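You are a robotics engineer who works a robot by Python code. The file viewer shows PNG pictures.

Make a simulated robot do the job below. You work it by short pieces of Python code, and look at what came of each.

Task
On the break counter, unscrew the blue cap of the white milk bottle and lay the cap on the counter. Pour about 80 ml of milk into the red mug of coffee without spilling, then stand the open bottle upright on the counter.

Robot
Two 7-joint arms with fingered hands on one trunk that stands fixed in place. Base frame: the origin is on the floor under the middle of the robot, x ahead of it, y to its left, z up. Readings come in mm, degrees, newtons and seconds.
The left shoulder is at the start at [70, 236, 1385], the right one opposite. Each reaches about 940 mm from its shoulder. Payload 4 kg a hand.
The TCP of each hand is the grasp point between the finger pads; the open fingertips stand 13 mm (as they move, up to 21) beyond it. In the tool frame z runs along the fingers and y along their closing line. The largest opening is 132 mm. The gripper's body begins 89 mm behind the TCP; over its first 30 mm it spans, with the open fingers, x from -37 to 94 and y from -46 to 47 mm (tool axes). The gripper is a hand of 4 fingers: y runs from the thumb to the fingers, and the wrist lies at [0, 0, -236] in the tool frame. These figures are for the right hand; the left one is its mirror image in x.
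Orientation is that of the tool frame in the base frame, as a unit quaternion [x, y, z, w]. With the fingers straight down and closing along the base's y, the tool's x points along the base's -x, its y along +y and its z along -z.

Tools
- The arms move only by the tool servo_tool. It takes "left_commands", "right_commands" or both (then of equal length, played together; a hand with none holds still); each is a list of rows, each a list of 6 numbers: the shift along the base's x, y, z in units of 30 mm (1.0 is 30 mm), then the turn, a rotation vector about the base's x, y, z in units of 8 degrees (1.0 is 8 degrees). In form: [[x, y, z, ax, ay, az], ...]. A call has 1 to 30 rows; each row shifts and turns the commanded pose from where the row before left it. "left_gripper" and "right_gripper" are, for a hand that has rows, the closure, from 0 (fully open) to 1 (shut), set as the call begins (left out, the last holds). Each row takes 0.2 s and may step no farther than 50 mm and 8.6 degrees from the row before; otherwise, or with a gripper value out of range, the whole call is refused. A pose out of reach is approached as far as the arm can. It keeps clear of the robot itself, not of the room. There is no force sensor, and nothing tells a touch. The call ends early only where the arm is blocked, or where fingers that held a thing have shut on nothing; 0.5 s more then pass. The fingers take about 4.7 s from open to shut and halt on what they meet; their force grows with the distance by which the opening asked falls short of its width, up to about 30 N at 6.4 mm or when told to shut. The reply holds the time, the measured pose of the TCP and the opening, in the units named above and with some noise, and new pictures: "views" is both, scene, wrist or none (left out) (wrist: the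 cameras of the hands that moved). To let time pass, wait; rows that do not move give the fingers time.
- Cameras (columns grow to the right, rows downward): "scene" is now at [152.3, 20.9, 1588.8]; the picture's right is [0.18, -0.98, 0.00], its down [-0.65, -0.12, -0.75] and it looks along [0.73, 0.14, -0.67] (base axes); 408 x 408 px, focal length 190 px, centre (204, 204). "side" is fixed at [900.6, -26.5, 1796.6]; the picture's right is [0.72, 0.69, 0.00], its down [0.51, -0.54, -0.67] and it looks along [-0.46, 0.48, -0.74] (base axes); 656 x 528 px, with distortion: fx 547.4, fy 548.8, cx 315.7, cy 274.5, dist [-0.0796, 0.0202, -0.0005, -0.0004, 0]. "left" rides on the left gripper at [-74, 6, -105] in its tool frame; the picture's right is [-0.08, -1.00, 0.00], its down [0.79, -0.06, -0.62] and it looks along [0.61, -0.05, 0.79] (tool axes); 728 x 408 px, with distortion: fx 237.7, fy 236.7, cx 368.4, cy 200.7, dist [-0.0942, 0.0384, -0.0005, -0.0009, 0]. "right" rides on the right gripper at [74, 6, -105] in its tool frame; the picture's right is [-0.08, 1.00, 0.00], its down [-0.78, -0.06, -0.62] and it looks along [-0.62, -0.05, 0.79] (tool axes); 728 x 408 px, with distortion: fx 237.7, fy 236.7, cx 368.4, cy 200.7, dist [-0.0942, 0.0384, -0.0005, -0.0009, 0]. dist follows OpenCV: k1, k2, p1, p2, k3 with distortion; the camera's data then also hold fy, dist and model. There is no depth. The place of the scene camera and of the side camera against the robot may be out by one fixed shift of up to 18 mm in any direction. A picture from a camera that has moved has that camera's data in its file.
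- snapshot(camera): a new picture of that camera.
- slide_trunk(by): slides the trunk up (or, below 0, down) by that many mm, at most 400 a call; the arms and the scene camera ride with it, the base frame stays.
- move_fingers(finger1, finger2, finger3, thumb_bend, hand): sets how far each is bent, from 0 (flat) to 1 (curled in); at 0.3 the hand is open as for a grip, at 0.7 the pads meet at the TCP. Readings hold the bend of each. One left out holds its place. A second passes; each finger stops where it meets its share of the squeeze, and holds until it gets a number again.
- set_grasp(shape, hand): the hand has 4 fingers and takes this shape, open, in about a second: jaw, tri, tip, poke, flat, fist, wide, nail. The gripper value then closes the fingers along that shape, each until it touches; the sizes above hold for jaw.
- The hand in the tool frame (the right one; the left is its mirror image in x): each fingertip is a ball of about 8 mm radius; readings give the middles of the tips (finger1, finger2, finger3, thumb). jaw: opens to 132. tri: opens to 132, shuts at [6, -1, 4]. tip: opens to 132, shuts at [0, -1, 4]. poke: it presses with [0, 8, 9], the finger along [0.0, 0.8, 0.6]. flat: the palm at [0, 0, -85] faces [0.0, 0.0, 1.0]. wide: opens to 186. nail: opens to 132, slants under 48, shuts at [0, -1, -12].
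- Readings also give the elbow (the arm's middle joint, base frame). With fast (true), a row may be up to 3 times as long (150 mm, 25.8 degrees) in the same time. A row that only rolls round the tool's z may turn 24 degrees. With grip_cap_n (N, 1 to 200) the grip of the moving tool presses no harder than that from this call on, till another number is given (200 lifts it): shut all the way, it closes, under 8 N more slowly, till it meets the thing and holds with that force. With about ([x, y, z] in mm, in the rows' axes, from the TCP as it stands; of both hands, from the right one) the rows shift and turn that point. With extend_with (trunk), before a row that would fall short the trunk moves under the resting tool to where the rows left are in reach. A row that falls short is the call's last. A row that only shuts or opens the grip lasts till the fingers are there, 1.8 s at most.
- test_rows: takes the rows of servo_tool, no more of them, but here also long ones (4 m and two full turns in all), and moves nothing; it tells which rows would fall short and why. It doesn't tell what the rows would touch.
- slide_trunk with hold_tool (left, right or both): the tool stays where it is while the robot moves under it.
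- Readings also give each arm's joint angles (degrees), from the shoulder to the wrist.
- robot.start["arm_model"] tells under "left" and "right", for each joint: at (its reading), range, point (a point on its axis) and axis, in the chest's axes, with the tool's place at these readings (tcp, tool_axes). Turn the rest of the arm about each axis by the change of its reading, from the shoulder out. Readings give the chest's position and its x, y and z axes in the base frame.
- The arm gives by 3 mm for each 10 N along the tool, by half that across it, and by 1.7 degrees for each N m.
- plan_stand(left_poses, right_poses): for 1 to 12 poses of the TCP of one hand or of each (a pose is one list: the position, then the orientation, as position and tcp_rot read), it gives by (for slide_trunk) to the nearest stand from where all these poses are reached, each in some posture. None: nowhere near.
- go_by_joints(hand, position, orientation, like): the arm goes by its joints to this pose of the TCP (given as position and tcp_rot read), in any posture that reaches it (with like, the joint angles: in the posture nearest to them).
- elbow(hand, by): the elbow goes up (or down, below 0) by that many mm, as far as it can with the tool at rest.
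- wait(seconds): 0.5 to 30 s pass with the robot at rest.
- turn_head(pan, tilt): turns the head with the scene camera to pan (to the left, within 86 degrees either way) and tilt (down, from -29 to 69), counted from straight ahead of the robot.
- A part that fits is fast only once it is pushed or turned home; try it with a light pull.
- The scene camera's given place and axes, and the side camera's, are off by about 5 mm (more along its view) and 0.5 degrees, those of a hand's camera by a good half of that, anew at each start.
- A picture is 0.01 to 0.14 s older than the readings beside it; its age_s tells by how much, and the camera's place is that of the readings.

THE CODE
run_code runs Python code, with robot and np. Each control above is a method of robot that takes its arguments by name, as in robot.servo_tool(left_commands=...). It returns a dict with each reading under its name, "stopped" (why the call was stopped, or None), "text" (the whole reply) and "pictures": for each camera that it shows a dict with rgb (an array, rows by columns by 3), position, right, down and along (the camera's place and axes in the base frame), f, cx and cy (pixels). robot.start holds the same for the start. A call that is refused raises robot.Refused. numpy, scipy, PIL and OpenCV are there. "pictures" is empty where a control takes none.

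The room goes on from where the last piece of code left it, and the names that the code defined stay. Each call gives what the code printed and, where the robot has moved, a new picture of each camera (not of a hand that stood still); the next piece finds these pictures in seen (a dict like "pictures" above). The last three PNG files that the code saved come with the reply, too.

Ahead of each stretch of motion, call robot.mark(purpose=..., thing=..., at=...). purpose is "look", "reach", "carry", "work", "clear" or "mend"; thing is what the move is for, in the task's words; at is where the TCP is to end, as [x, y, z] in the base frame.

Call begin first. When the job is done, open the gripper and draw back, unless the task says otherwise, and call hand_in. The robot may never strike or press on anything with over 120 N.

Request:
begin()

```text
The code runs in /workdir/runs/start0.
time_s: 0.0
left_position: [330.0, 356.6, 1314.8]
left_tcp_rot: [0.001, 1.0, -0.001, -0.001]
left_width: 131.6
left_shape: jaw
left_bend: [0.3, 0.3, 0.3, 0.3]
left_fingertips: [[-22.8, 74.3, 5.2], [0.1, 74.1, 5.4], [22.9, 74.1, 4.4], [-0.2, -75.7, 4.6]]
left_joint angles: [10.4, 131.7, 17.7, 132.7, -76.6, 48.3, -128.4]
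left_elbow: [54.4, 489.9, 1625.3]
right_position: [407.7, 57.3, 1278.9]
right_tcp_rot: [0.001, 1.0, -0.001, -0.002]
right_width: 131.8
right_shape: jaw
right_bend: [0.3, 0.3, 0.3, 0.3]
right_fingertips: [[23.3, 74.0, 4.7], [0.2, 73.9, 5.0], [-23.0, 73.9, 5.3], [-1.3, -74.8, 3.5]]
right_joint angles: [125.8, 4.8, -91.8, 101.1, -83.7, 35.1, 97.7]
right_elbow: [354.9, -230.7, 1589.5]
trunk travel left (down, up): [-864.0, 76.0]
chest position: [3.1, 2.9, 1385.1]
chest axes: [[1.0, -0.0002, -0.0024], [0.0002, 1.0, -0.0016], [0.0024, 0.0016, 1.0]]
head pan, tilt: [10.6, 41.5]
at 0 s; pictures: scene, right, left, side
```

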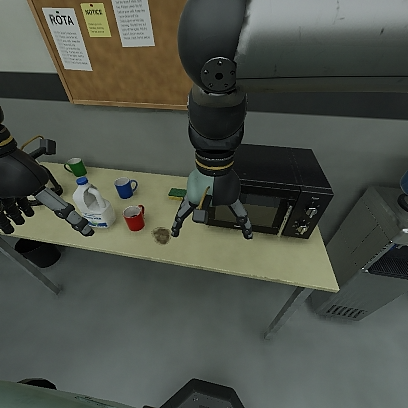

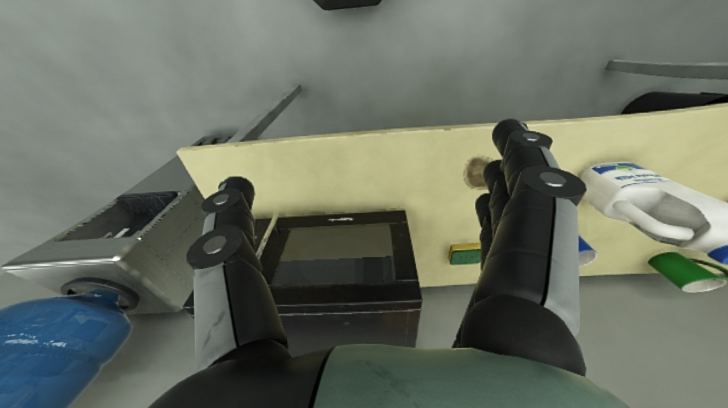

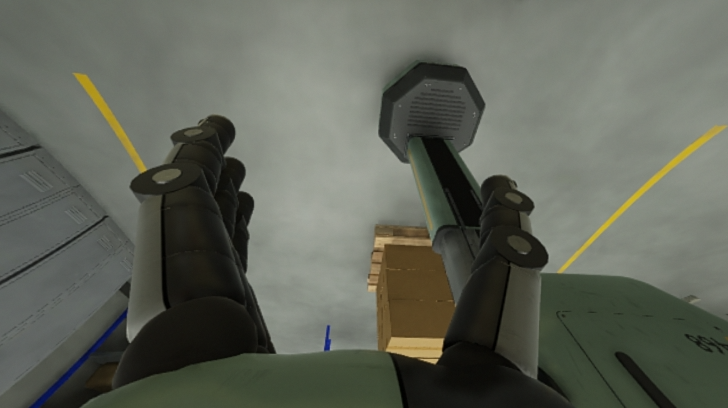

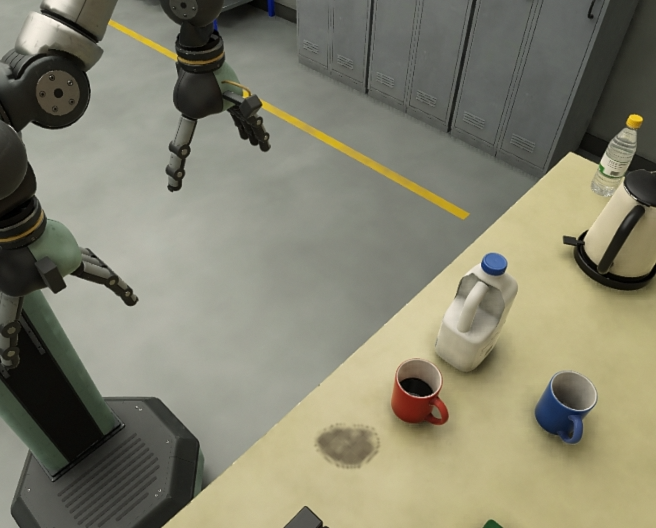

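```python
import json, cv2
from PIL import Image
s=robot.start
print(s.keys())
print(s['arm_model'])
for k,p in s['pictures'].items():
    print(k,{a:(b if a!='rgb' else b.shape) for a,b in p.items()})
def crop(p,box,z,name):
    im=Image.fromarray(np.asarray(p['rgb']).astype(np.uint8)).crop(box)
    im=im.resize((im.width*z,im.height*z),Image.BICUBIC); im.save(name)
crop(s['pictures']['side'],(370,230,610,460),4,'a.png')
crop(s['pictures']['scene'],(50,145,190,255),7,'b.png')
crop(s['pictures']['right'],(540,130,728,310),5,'c.png')
```

```text
dict_keys(['stopped', 'text', 'time_s', 'left_position', 'left_tcp_rot', 'left_width', 'left_shape', 'left_bend', 'left_fingertips', 'left_joint angles', 'left_elbow', 'right_position', 'right_tcp_rot', 'right_width', 'right_shape', 'right_bend', 'right_fingertips', 'right_joint angles', 'right_elbow', 'trunk travel left (down, up)', 'chest position', 'chest axes', 'head pan, tilt', 'pictures', 'arm_model'])
{'left': {'at': [10.35, 131.66, 17.68, 132.65, -76.64, 48.33, -128.45], 'range': [[-66.0, 170.0], [-23.0, 147.0], [-147.0, 147.0], [2.0, 144.0], [-84.0, 84.0], [-115.0, 115.0], [-172.0, 172.0]], 'point': [[66.6, 160.1, 0.7], [66.6, 233.4, 0.8], [54.0, 311.1, 69.0], [52.7, 486.2, 240.7], [276.4, 315.7, 221.6], [322.6, 352.3, 169.7], [322.8, 352.4, 114.7]], 'axis': [[0.0, -1.0, -0.0016], [0.9833, -0.0003, 0.1821], [0.121, -0.7461, -0.6548], [0.4283, 0.6343, -0.6436], [-0.5178, -0.4115, -0.7501], [-0.6216, 0.7833, -0.0007], [-0.004, -0.0023, 1.0]], 'slides': [False, False, False, False, False, False, False], 'tcp': [323.5, 352.8, -66.7], 'tool_axes': [[-1.0, 0.0003, -0.004], [0.0003, 1.0, 0.0023], [0.004, 0.0023, -1.0]]}, 'right': {'at': [125.82, 4.78, -91.85, 101.08, -83.66, 35.15, 97.74], 'range': [[-66.0, 170.0], [-23.0, 147.0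], [-147.0, 147.0], [2.0, 144.0], [-84.0, 84.0], [-115.0, 115.0], [-172.0, 172.0]], 'point': [[66.6, -164.4, 0.2], [66.6, -237.7, 0.1], [150.7, -246.4, 61.0], [349.5, -235.7, 204.1], [355.2, 46.1, 197.4], [400.2, 52.3, 133.4], [400.4, 52.4, 78.4]], 'axis': [[0.0, -1.0, -0.0016], [0.5872, 0.0013, -0.8094], [0.8066, -0.0842, 0.5851], [-0.5848, 0.0308, 0.8106], [0.8081, 0.1088, 0.5788], [-0.1344, 0.9909, 0.0015], [0.0036, 0.002, -1.0]], 'slides': [False, False, False, False, False, False, False], 'tcp': [401.0, 52.8, -102.9], 'tool_axes': [[-1.0, 0.0003, -0.0036], [0.0003, 1.0, 0.002], [0.0036, 0.002, -1.0]]}}
scene {'position': array([ 152.3,   20.9, 1588.8]), 'right': array([ 0.184 , -0.9829,  0.0011]), 'down': array([-0.6535, -0.1232, -0.7468]), 'along': array([ 0.7342,  0.1367, -0.665 ]), 'f': 190.1, 'cx': 204.0, 'cy': 204.0, 'age_s': 0.028, 'rgb': (408, 408, 3)}
right {'position': array([ 333. ,   63.1, 1385. ]), 'right': array([ 7.79e-02,  9.97e-01, -6.00e-04]), 'down': array([ 0.7864, -0.0611,  0.6146]), 'along': array([ 0.6127, -0.0485, -0.7889]), 'f': 237.7, 'cx': 368.4, 'cy': 200.7, 'fy': 236.7, 'dist': array([-0.0942,  0.0384, -0.0005, -0.0009,  0.    ]), 'model': 'radial', 'age_s': 0.026, 'rgb': (408, 728, 3)}
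left {'position': array([ 404.7,  361.9, 1421.4]), 'right': array([ 7.810e-02, -9.969e-01,  1.000e-04]), 'down': array([-0.784 , -0.0614,  0.6178]), 'along': array([-0.6159, -0.0483, -0.7864]), 'f': 237.7, 'cx': 368.4, 'cy': 200.7, 'fy': 236.7, 'dist': array([-0.0942,  0.0384, -0.0005, -0.0009,  0.    ]), 'model': 'radial', 'age_s': 0.031, 'rgb': (408, 728, 3)}
side {'position': array([ 900.6,  -26.5, 1796.6]), 'right': array([0.7217, 0.6922, 0.    ]), 'down': array([ 0.5145, -0.5364, -0.669 ]), 'along': array([-0.4631,  0.4828, -0.7433]), 'f': 547.4, 'cx': 315.7, 'cy': 274.5, 'fy': 548.8, 'dist': array([-0.0796,  0.0202, -0.0005, -0.0004,  0.    ]), 'model': 'radial', 'age_s': 0.042, 'rgb': (528, 656, 3)}
at 0 s; pictures: a.png, b.png, c.png
```

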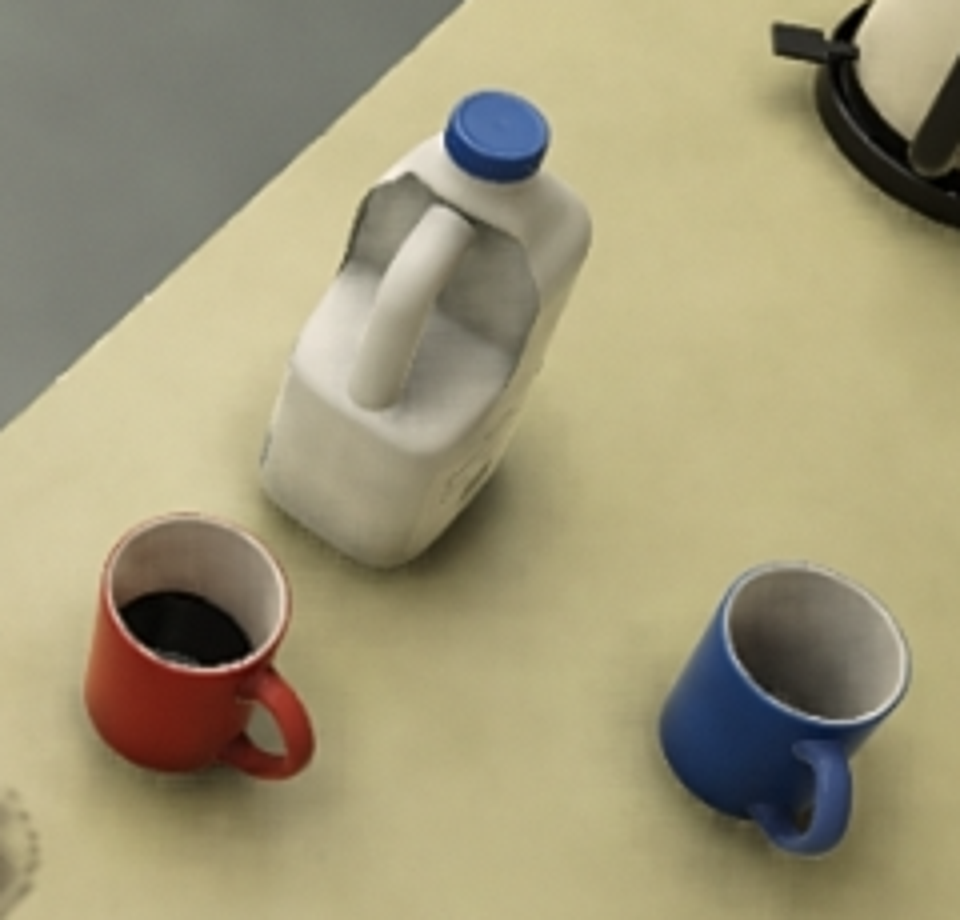

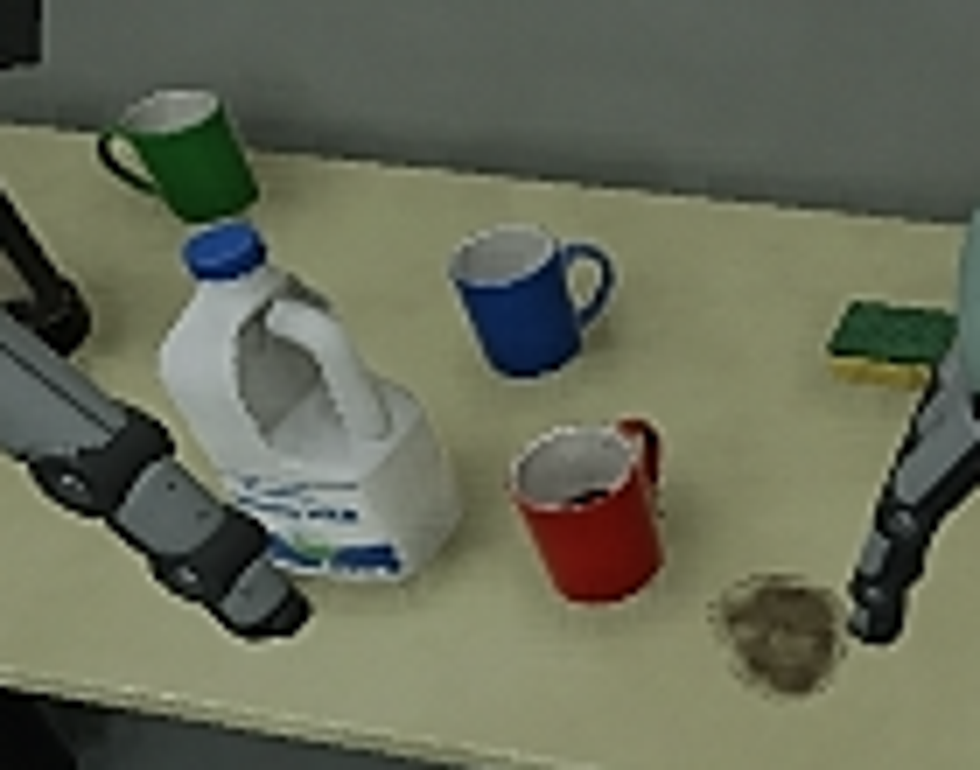

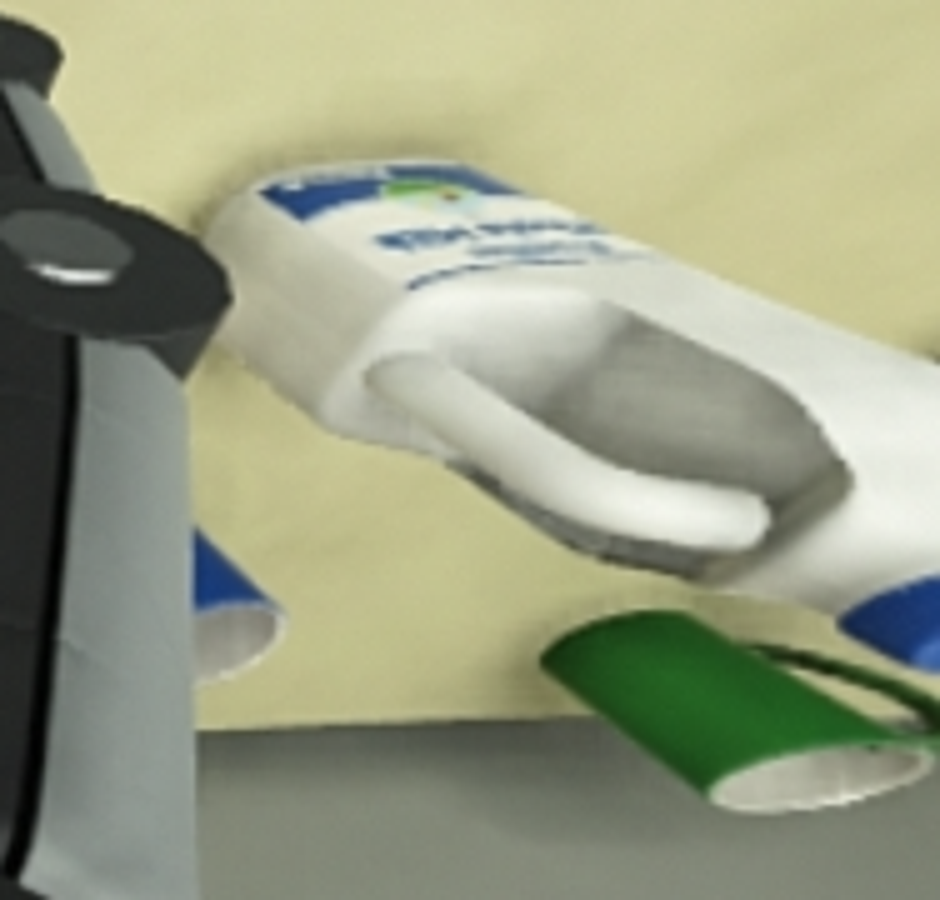

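```python
from scipy.spatial.transform import Rotation as Rot
from scipy.optimize import least_squares
def K_(p): return np.array([[p['f'],0,p['cx']],[0,p.get('fy',p['f']),p['cy']],[0,0,1.]])
def D_(p): return np.array(p.get('dist',np.zeros(5)),float)
def R_(p): return np.array([p['right'],p['down'],p['along']],float)
def ray(p,uv):
    n=cv2.undistortPointsIter(np.array([[uv]],float),K_(p),D_(p),None,None,(3,100,1e-9))[0,0]
    d=R_(p).T@np.array([n[0],n[1],1]); return np.array(p['position'],float),d/np.linalg.norm(d)
def proj(p,X):
    X=np.atleast_2d(np.array(X,float)); c=(X-p['position'])@R_(p).T
    return cv2.projectPoints(c,np.zeros(3),np.zeros(3),K_(p),D_(p))[0][:,0]
def tri(*a):
    A=np.zeros((3,3));b=np.zeros(3);rs=[ray(p,uv) for p,uv in a]
    for o,d in rs:
        M=np.eye(3)-np.outer(d,d);A+=M;b+=M@o
    X=np.linalg.solve(A,b)
    return X.round(1),[round(np.linalg.norm(np.cross(X-o,d)),1) for o,d in rs]
def onz(p,uv,z):
    o,d=ray(p,uv);return (o+d*(z-o[2])/d[2]).round(1)
P0=s['pictures'];sc,sd,rc=P0['scene'],P0['side'],P0['right']
A=lambda x,y:(370+x/4-.5,230+y/4-.5)
B=lambda x,y:(50+x/7-.5,145+y/7-.5)
C=lambda x,y:(540+x/5-.5,130+y/5-.5)
print('cap',tri((sd,A(498,127)),(sc,B(222,242))))
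print('red',tri((sd,A(196,592)),(sc,B(577,467))))
print('blue',tri((sd,A(816,642)),(sc,B(505,256))))
print('stain',tri((sd,(347,444)),(sc,B(783,634))),tri((sd,(347,444)),(sc,B(783,634)),(rc,(482,173))))
print('green',tri((rc,C(820,778)),(sc,B(170,111))))
print('handle bot',tri((sd,A(373,395)),(sc,B(368,428)),(rc,C(385,375))))
print('handle top',tri((sd,A(452,218)),(sc,B(280,312)),(rc,C(762,520))))
crop(sd,(0,0,656,528),2,'a.png');crop(sc,(0,0,408,408),3,'b.png')
```

```text
cap (array([ 687.9,  619.4, 1152.8]), [np.float64(3.9), np.float64(3.9)])
red (array([ 690.7,  443.4, 1003.8]), [np.float64(2.5), np.float64(2.5)])
blue (array([ 895.6,  603.4, 1003.9]), [np.float64(3.2), np.float64(3.2)])
stain (array([656.8, 308.1, 910.2]), [np.float64(3.1), np.float64(3.1)]) (array([653.6, 311.8, 902.5]), [np.float64(4.0), np.float64(7.8), np.float64(8.2)])
green (array([1049.9, 1022. ,  994.2]), [np.float64(8.4), np.float64(8.4)])
handle bot (array([ 687. ,  582.5, 1007.1]), [np.float64(5.6), np.float64(9.4), np.float64(5.8)])
handle top (array([ 683.2,  610.8, 1100.7]), [np.float64(4.4), np.float64(8.2), np.float64(9.8)])
at 0 s; pictures: a.png, b.png
```

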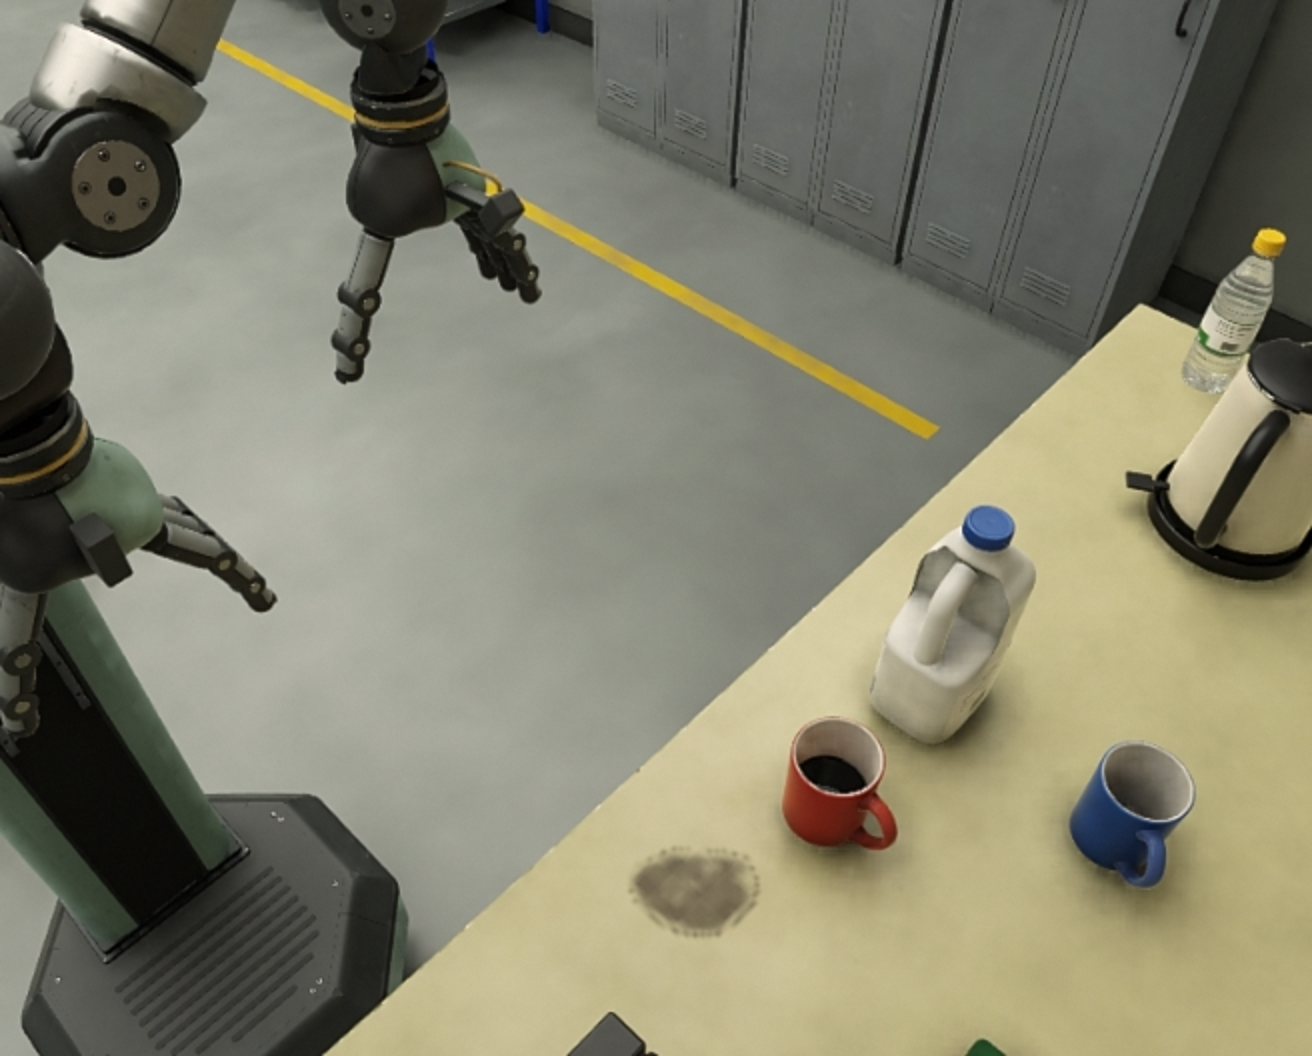

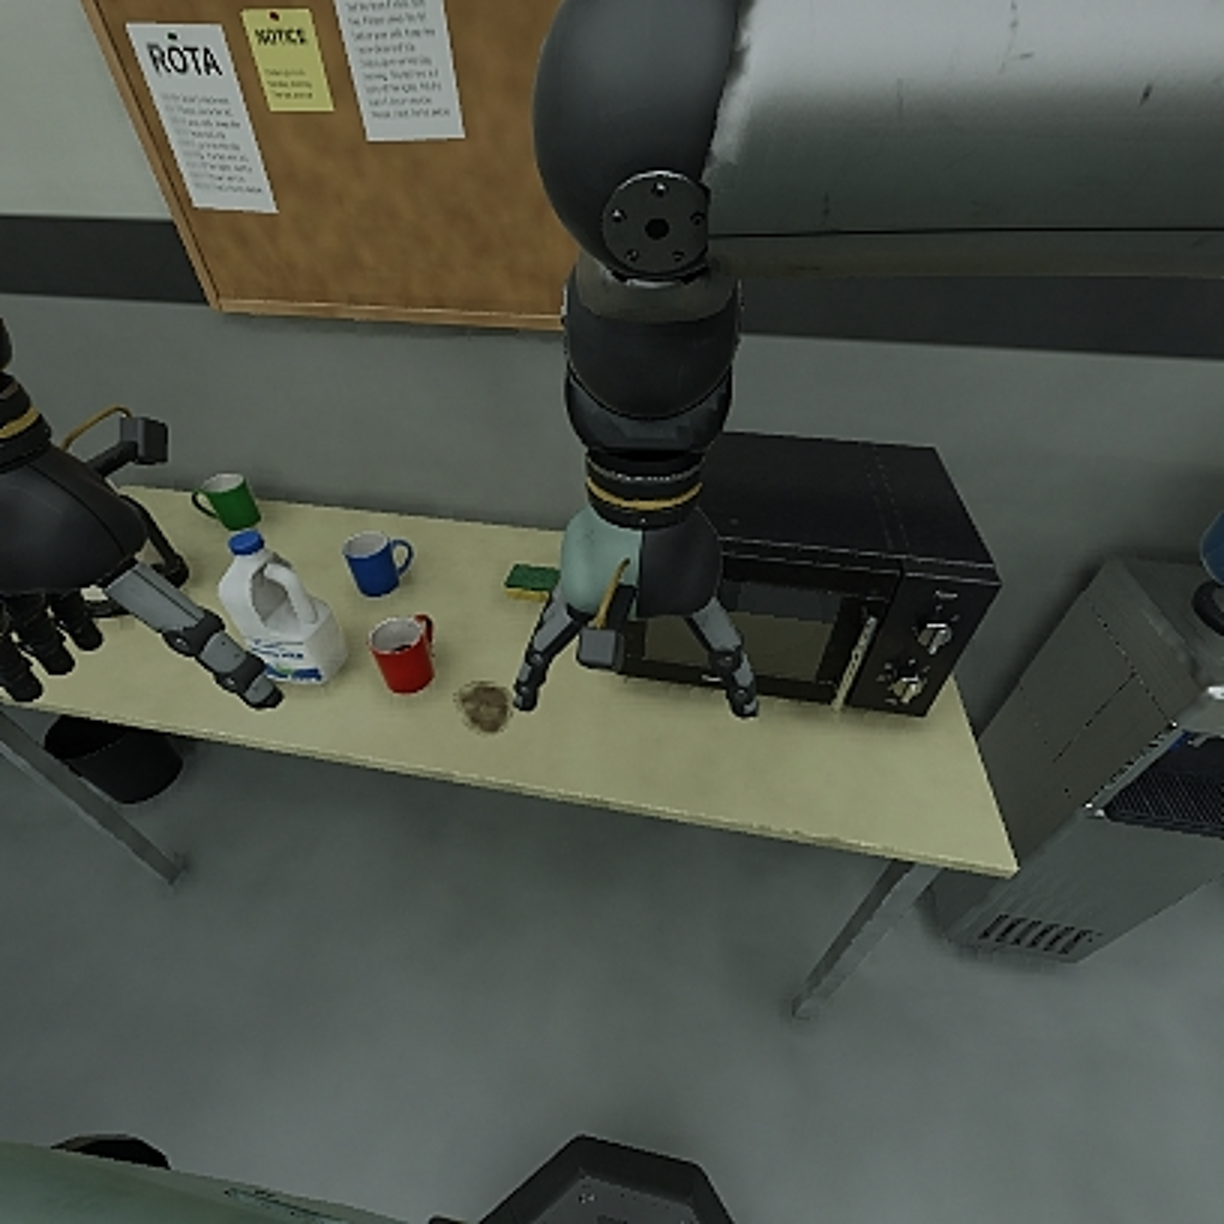

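```python
def avg(cam,n=8):
    ps=[robot.snapshot(camera=cam)['pictures'][cam] for _ in range(n)]
    p=dict(ps[-1]);p['rgb']=np.mean([q['rgb'].astype(float) for q in ps],0);return p
r=robot.snapshot(camera='side');print(r.keys(), r['text'])
sdA=avg('side');scA=avg('scene');rcA=avg('right')
def tips(r,h):
    R=Rot.from_quat(r[h+'_tcp_rot']);return R.apply(np.array(r[h+'_fingertips']))+r[h+'_position']
def view(p,box,z,name,pts=None,lines=None,gamma=1.0):
    a=np.clip(np.asarray(p['rgb'],float),0,255); a=(255*(a/255)**gamma).astype(np.uint8)
    im=Image.fromarray(a).crop(box); im=np.array(im.resize((im.width*z,im.height*z),Image.BICUBIC))
    T=lambda X:((proj(p,X)+.5-np.array(box[:2]))*z)
    if pts is not None:
        for u in T(pts): cv2.circle(im,tuple(int(v) for v in u),3,(255,0,255),-1)
    for L in (lines or []):
        cv2.polylines(im,[T(L).astype(np.int32)],False,(0,255,255),1,cv2.LINE_AA)
    Image.fromarray(im).save(name)
pts=np.vstack([tips(s,'left'),tips(s,'right')])
view(sdA,(0,60,300,400),4,'a.png',pts,gamma=.7)
view(scA,(0,150,280,260),5,'b.png',pts,gamma=.7)
view(sdA,(380,240,540,440),6,'c.png')
```

```text
dict_keys(['stopped', 'text', 'taken', 'pictures']) taken
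at 0 s; pictures: a.png, b.png, c.png
```

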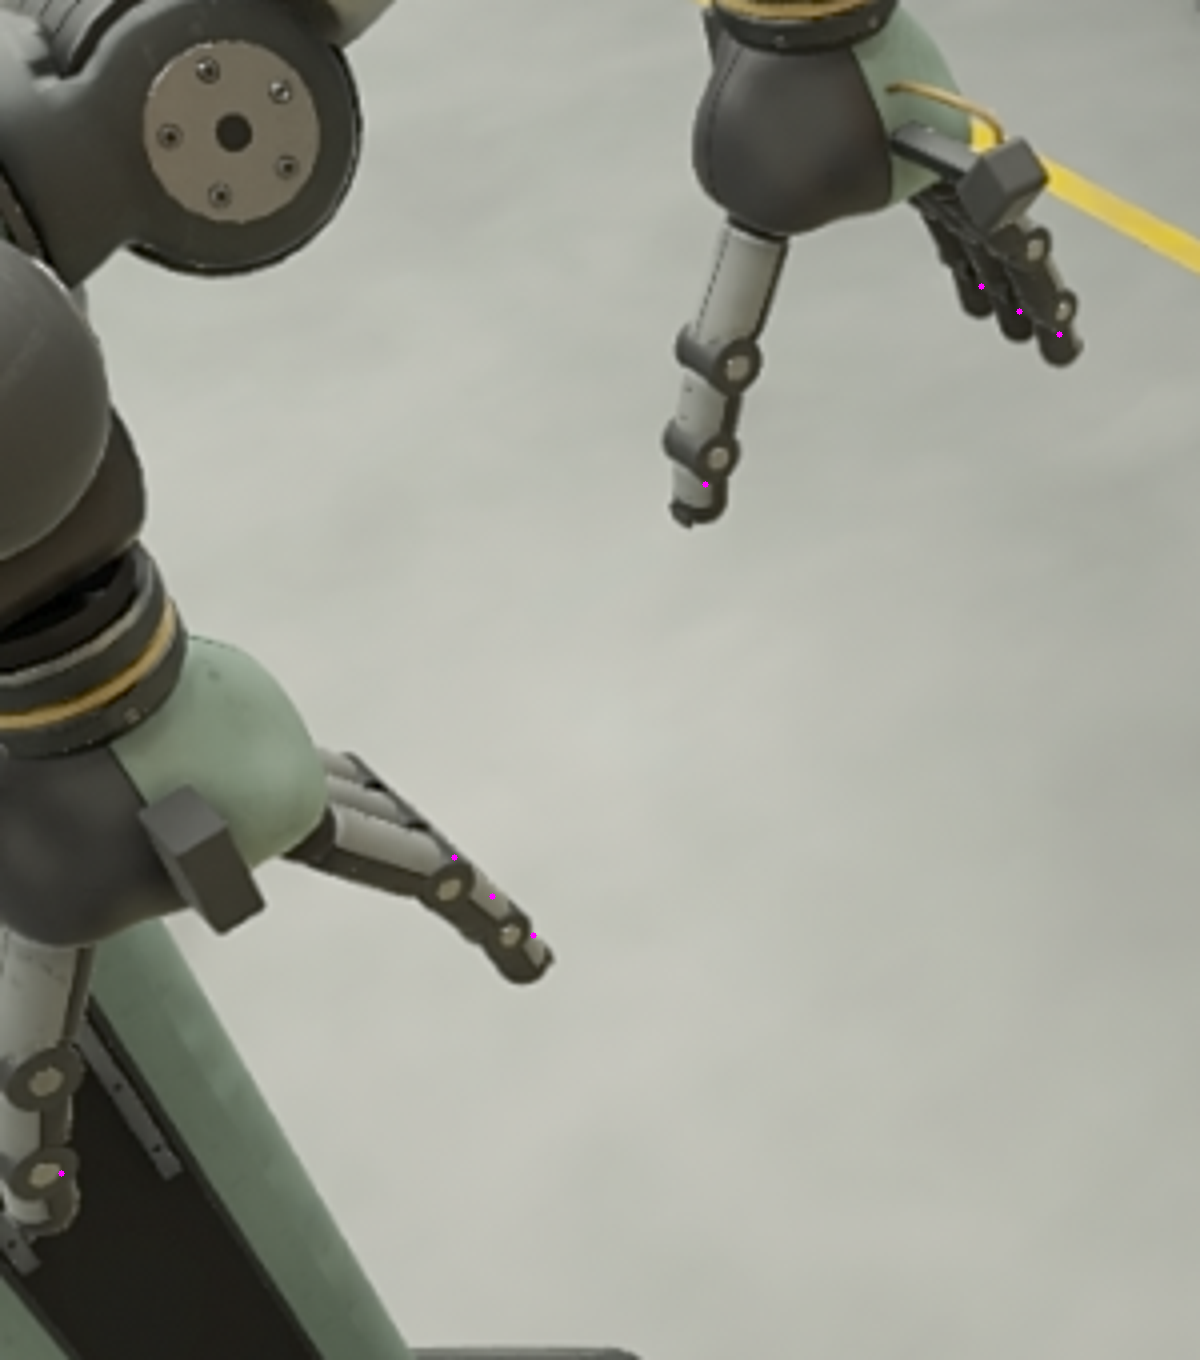

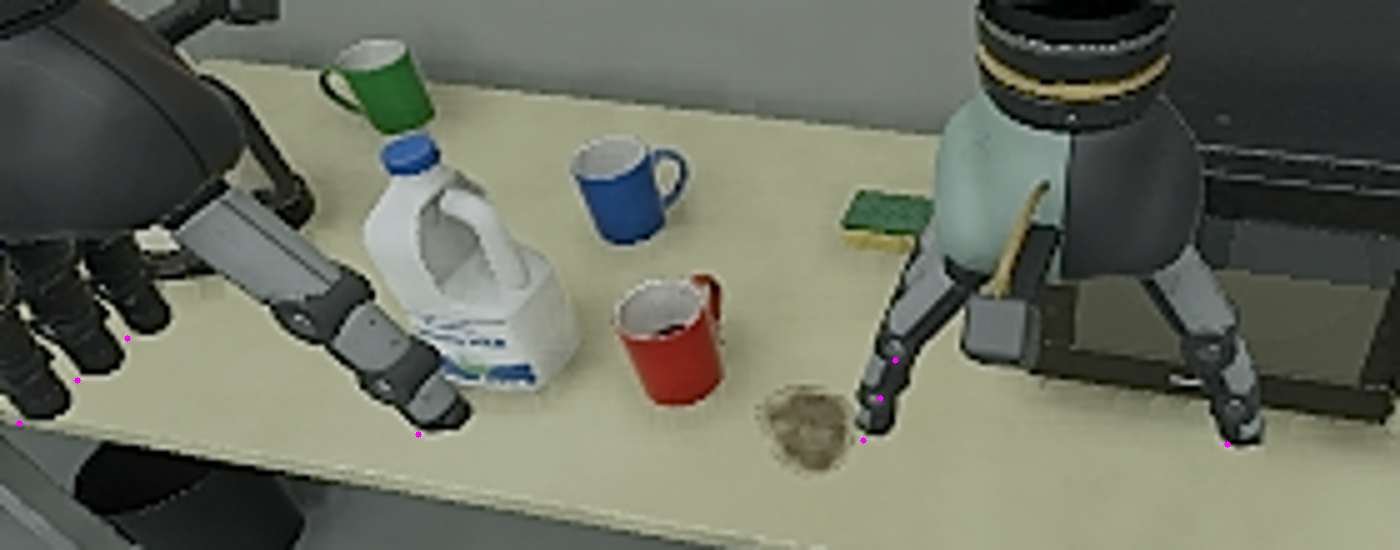

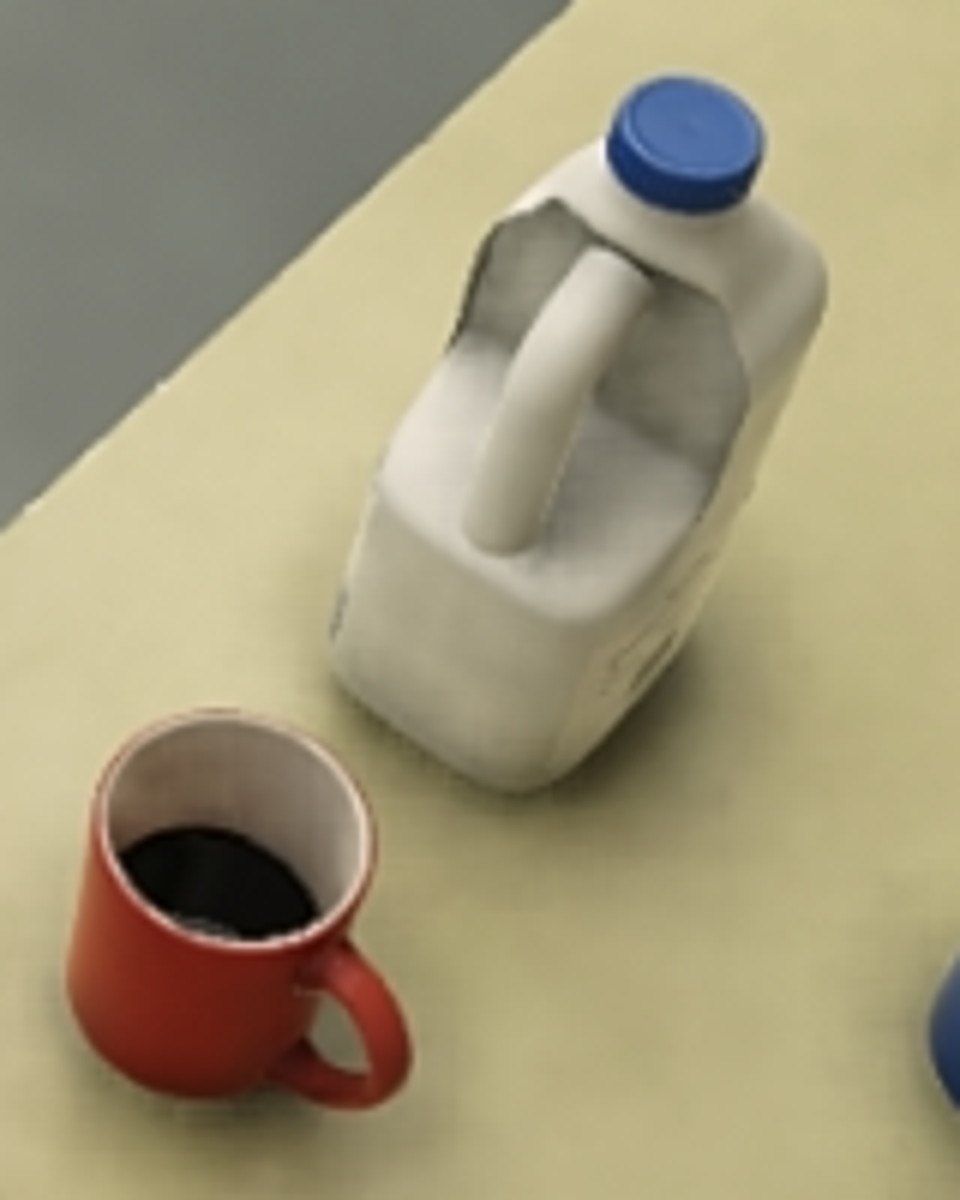

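```python
def U(box,z): return lambda x,y:(box[0]+x/z-.5,box[1]+y/z-.5)
a=U((0,60),4);b=U((0,150),5);c=U((380,240),6)
tl,tr=tips(s,'left'),tips(s,'right')
known=[('side',tl[0],a(1058,345)),('side',tl[1],a(1017,322)),('side',tl[2],a(978,298)),('side',tl[3],a(701,500)),('side',tr[2],a(522,958)),('side',tr[3],a(49,1203)),
('scene',tl[0],b(148,312)),('scene',tl[1],b(100,350)),('scene',tl[2],b(43,394)),('scene',tl[3],b(445,408)),('scene',tr[0],b(878,416)),('scene',tr[3],b(1243,425))]
free={'cap':[('side',c(688,127)),('scene',b(408,149))],
'red':[('side',c(233,828)),('scene',b(662,308))],
'blue':[('side',A(816,642)),('scene',b(612,158))],
'stain':[('side',(347,444.5)),('scene',b(809,428)),('right',(482,173))],
'green':[('right',C(820,778)),('scene',b(370,55))]}
cams={'side':sdA,'scene':scA,'right':rcA}
def adj(p,dp,dr):
    q=dict(p);R=Rot.from_rotvec(np.radians(dr))
    q['position']=np.array(p['position'])+dp
    for k in('right','down','along'):q[k]=R.apply(p[k])
    return q
X0=np.concatenate([tri(*[(cams[n],u) for n,u in v])[0] for v in free.values()])
def mk(x): return {'side':adj(sdA,x[0:3]+x[3:6],x[6:9]),'scene':adj(scA,x[0:3]+x[9:12],x[12:15]),'right':adj(rcA,x[15:18],x[18:21])}
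def res(x):
    cc=mk(x);r=[x[0:3]/10,x[3:6]/4,x[6:9]/.35,x[9:12]/4,x[12:15]/.35,x[15:18]/2,x[18:21]/.2]
    for n,X,u in known:r.append((proj(cc[n],X)[0]-u)/.7)
    for i,v in enumerate(free.values()):
        for n,u in v:r.append((proj(cc[n],x[21+3*i:24+3*i])[0]-u)/(.5 if n!='right' else 1.))
    return np.concatenate(r)
f=least_squares(res,np.r_[np.zeros(21),X0]);x=f.x;print(x[:21].round(2).reshape(-1,3),f.cost);print(dict(zip(free,x[21:].reshape(-1,3).round(1))))
CAL=x.copy();cc=mk(x);SD,SC,RC=cc['side'],cc['scene'],cc['right']
zt=x[21+9+2]
for u in [(164,528),(300,405),(450,265),(570,152)]:print('edge',onz(SD,u,zt))
for u in [(60,244),(200,267),(338,289)]:print('edge',onz(SC,u,zt))
print('kettle',onz(SD,(620,255),zt+15),onz(SD,(567,240),zt+25),onz(SD,(610,286),zt))
print('micro',onz(SC,(207,225),zt),onz(SC,(308,238),zt),'sponge',onz(SC,(177,197),zt))
```

```text
[[-7.66  6.74 -2.63]
 [-0.02  0.96  0.5 ]
 [-0.05  0.03 -0.06]
 [-1.2   0.12 -0.92]
 [-0.38  0.12  0.04]
 [ 0.39  0.01  0.15]
 [-0.02 -0.03  0.02]] 4.559284204818162
{'cap': array([ 679.3,  629.7, 1143.3]), 'red': array([682.1, 450.6, 996.1]), 'blue': array([888.6, 611.7, 994.3]), 'stain': array([647.9, 314.3, 900.2]), 'green': array([1041.3, 1021.2,  989.7])}
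edge [534.2   8.6 900.2]
edge [535.4 312.1 900.2]
edge [534.  790.3 900.2]
edge [ 534.3 1391.5  900.2]
edge [519.1 729.8 900.2]
edge [526.9 110.8 900.2]
edge [ 535.9 -397.3  900.2]
kettle [ 807.4 1075.7  915.2] [ 696.6 1022.3  925.2] [828.8 985.1 900.2]
micro [749.6 122.  900.2] [ 759.7 -340.2  900.2] sponge [924.2 323.9 900.2]
at 0 s; pictures: none, as the robot has not moved
```

```python
for n,u in dict(b1=(335,678),b2=(365,712),b3=(475,782),b4=(515,794),b5=(555,778),b6=(620,718),b7=(680,650)).items():print(n,onz(SD,c(*u),903))
for n,u in dict(s1=(378,490),s2=(410,535),s3=(530,612),s4=(575,628),s5=(620,603),s6=(700,515)).items():print(n,onz(SD,c(*u),1000))
for u in [(265,170),(330,160),(440,158),(200,230)]:print(onz(RC,C(*u),903))
for u in [(460,385),(530,390),(575,345)]:print(onz(SC,b(*u),903))
def circ(cx,cy,z,r,n=48):
    t=np.linspace(0,2*np.pi,n+1);return np.c_[cx+r*np.cos(t),cy+r*np.sin(t),np.full(n+1,z)]
def rrect(cx,cy,z,L,W,yaw,r=15):
    P=[]
    for k,(sx,sy) in enumerate([(1,1),(-1,1),(-1,-1),(1,-1)]):
        for t in np.linspace(0,np.pi/2,6)+k*np.pi/2:P.append([sx*(L/2-r)+r*np.cos(t),sy*(W/2-r)+r*np.sin(t),0])
    P.append(P[0]);return Rot.from_euler('z',yaw,degrees=True).apply(P)+[cx,cy,z]
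Ls=[circ(679.3,629.7,1143.3,20),circ(679.3,629.7,1129,20),circ(682.1,450.6,996,41),circ(682.1,450.6,900,41)]+[rrect(679.3,629.7,z,120,90,80) for z in(900,1000,1080)]
view(SD,(380,240,540,440),6,'a.png',lines=Ls);view(SC,(55,165,155,240),10,'b.png',lines=Ls);view(RC,(560,140,728,290),6,'c.png',lines=Ls)
```

```text
b1 [647.8 573.5 903. ]
b2 [662.6 569.5 903. ]
b3 [703.6 571.9 903. ]
b4 [715.5 577.  903. ]
b5 [721.6 590.8 903. ]
b6 [724.5 624.5 903. ]
b7 [724.6 660.9 903. ]
s1 [ 644.  574. 1000.]
s2 [ 660.9  566.7 1000. ]
s3 [ 703.   567.9 1000. ]
s4 [ 715.9  572.3 1000. ]
s5 [ 720.8  589.1 1000. ]
s6 [ 721.1  633.8 1000. ]
[636.2 582.3 903. ]
[632.9 611.3 903. ]
[636.  663.1 903. ]
[669.2 566.5 903. ]
[633.5 655.5 903. ]
[640.4 587.4 903. ]
[702.  576.9 903. ]
at 0 s; pictures: a.png, b.png, c.png
```

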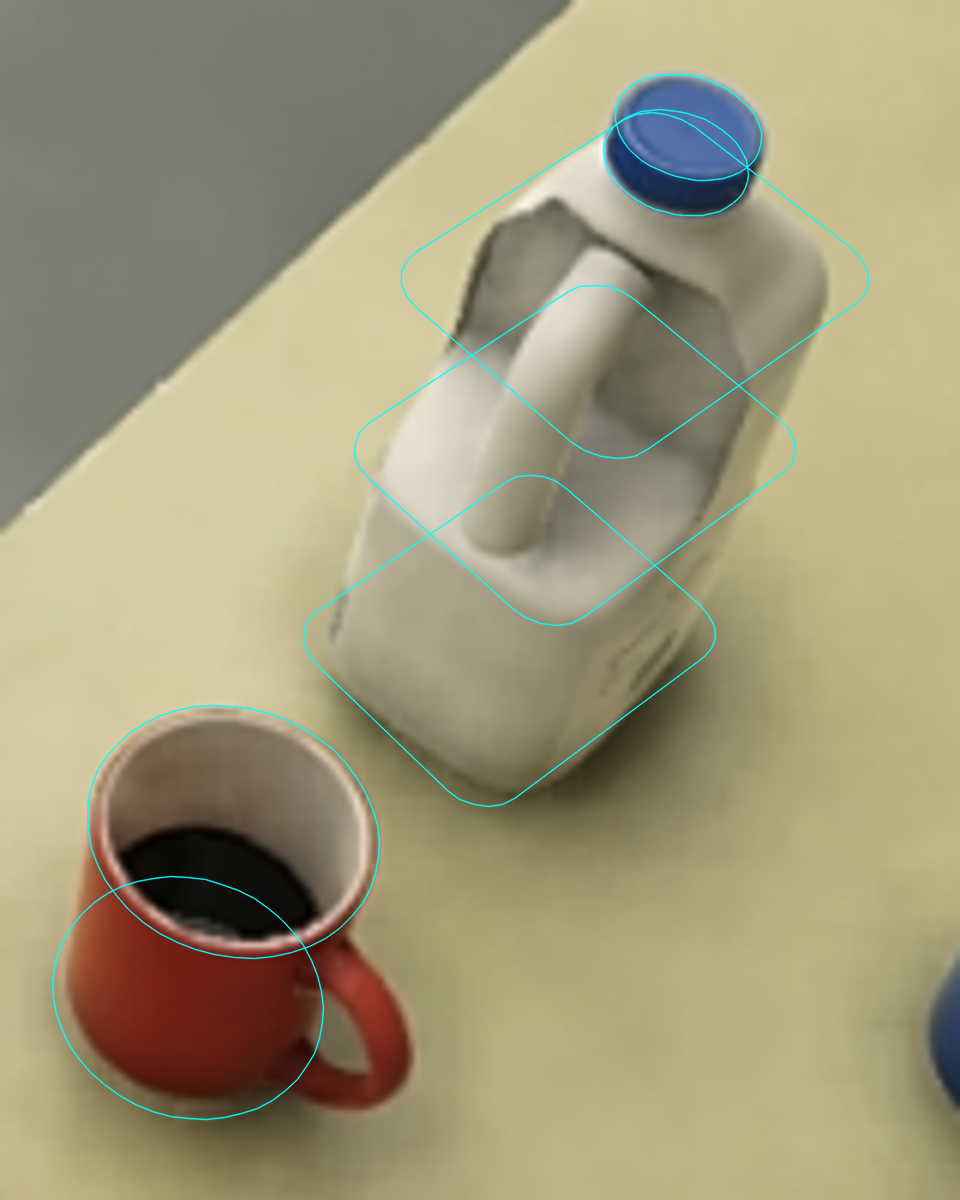

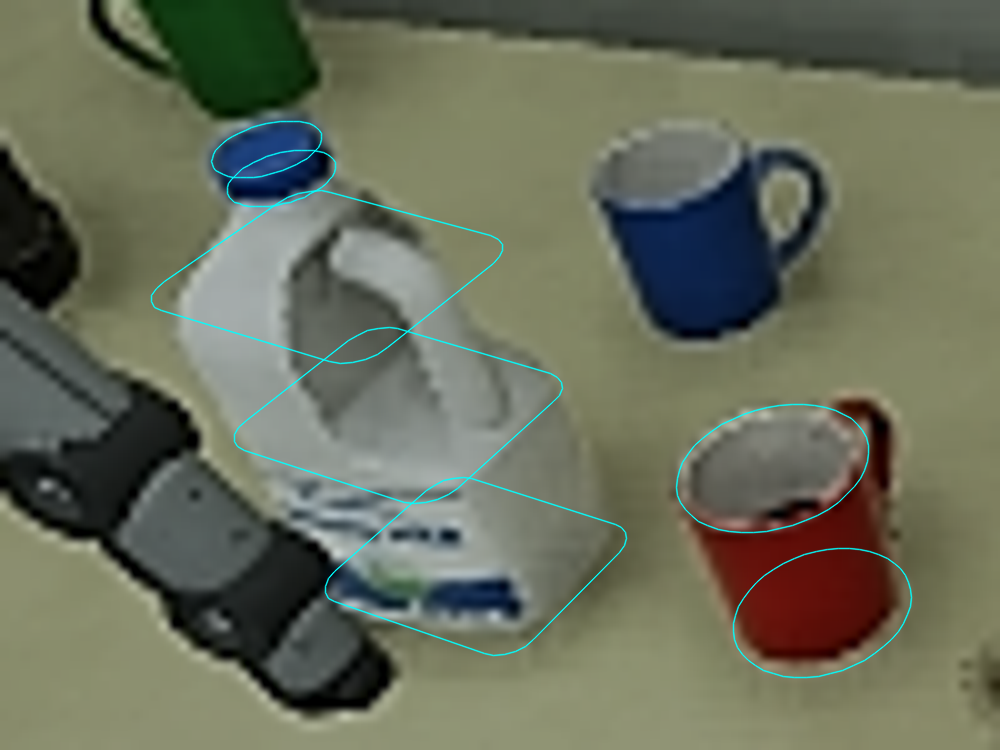

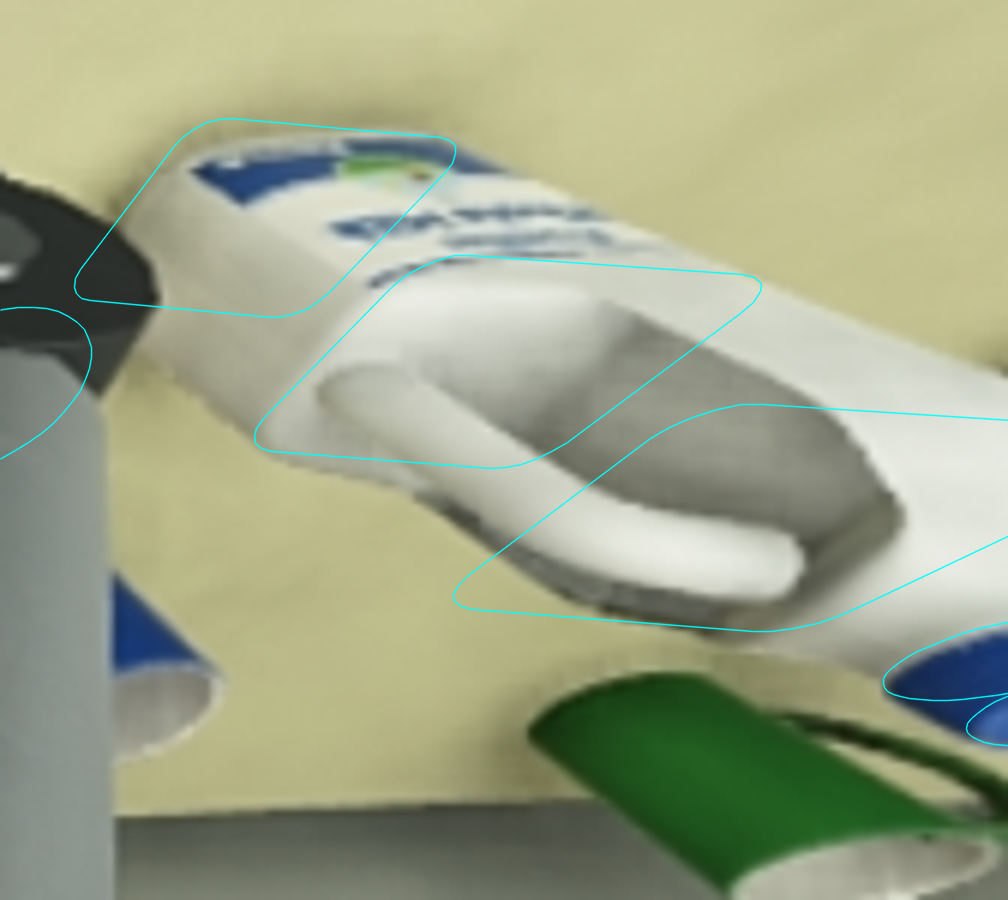

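```python
def sup(cx,cy,z,L,W,yaw,n=5):
    t=np.linspace(0,2*np.pi,97);P=np.c_[L/2*np.sign(np.cos(t))*abs(np.cos(t))**(2/n),W/2*np.sign(np.sin(t))*abs(np.sin(t))**(2/n),0*t]
    return Rot.from_euler('z',yaw,degrees=True).apply(P)+[cx,cy,z]
Ls=[circ(679.3,629.7,1143.3,20),circ(682.1,450.6,996,39.5),circ(682.1,450.6,903,36)]+[sup(679.3,622,z,110,86,91) for z in(903,1000,1075)]
view(SD,(380,240,540,440),6,'a.png',lines=Ls);view(SC,(55,165,155,240),10,'b.png',lines=Ls);view(RC,(560,140,728,290),6,'c.png',lines=Ls)
```

```text
at 0 s; pictures: a.png, b.png, c.png
```

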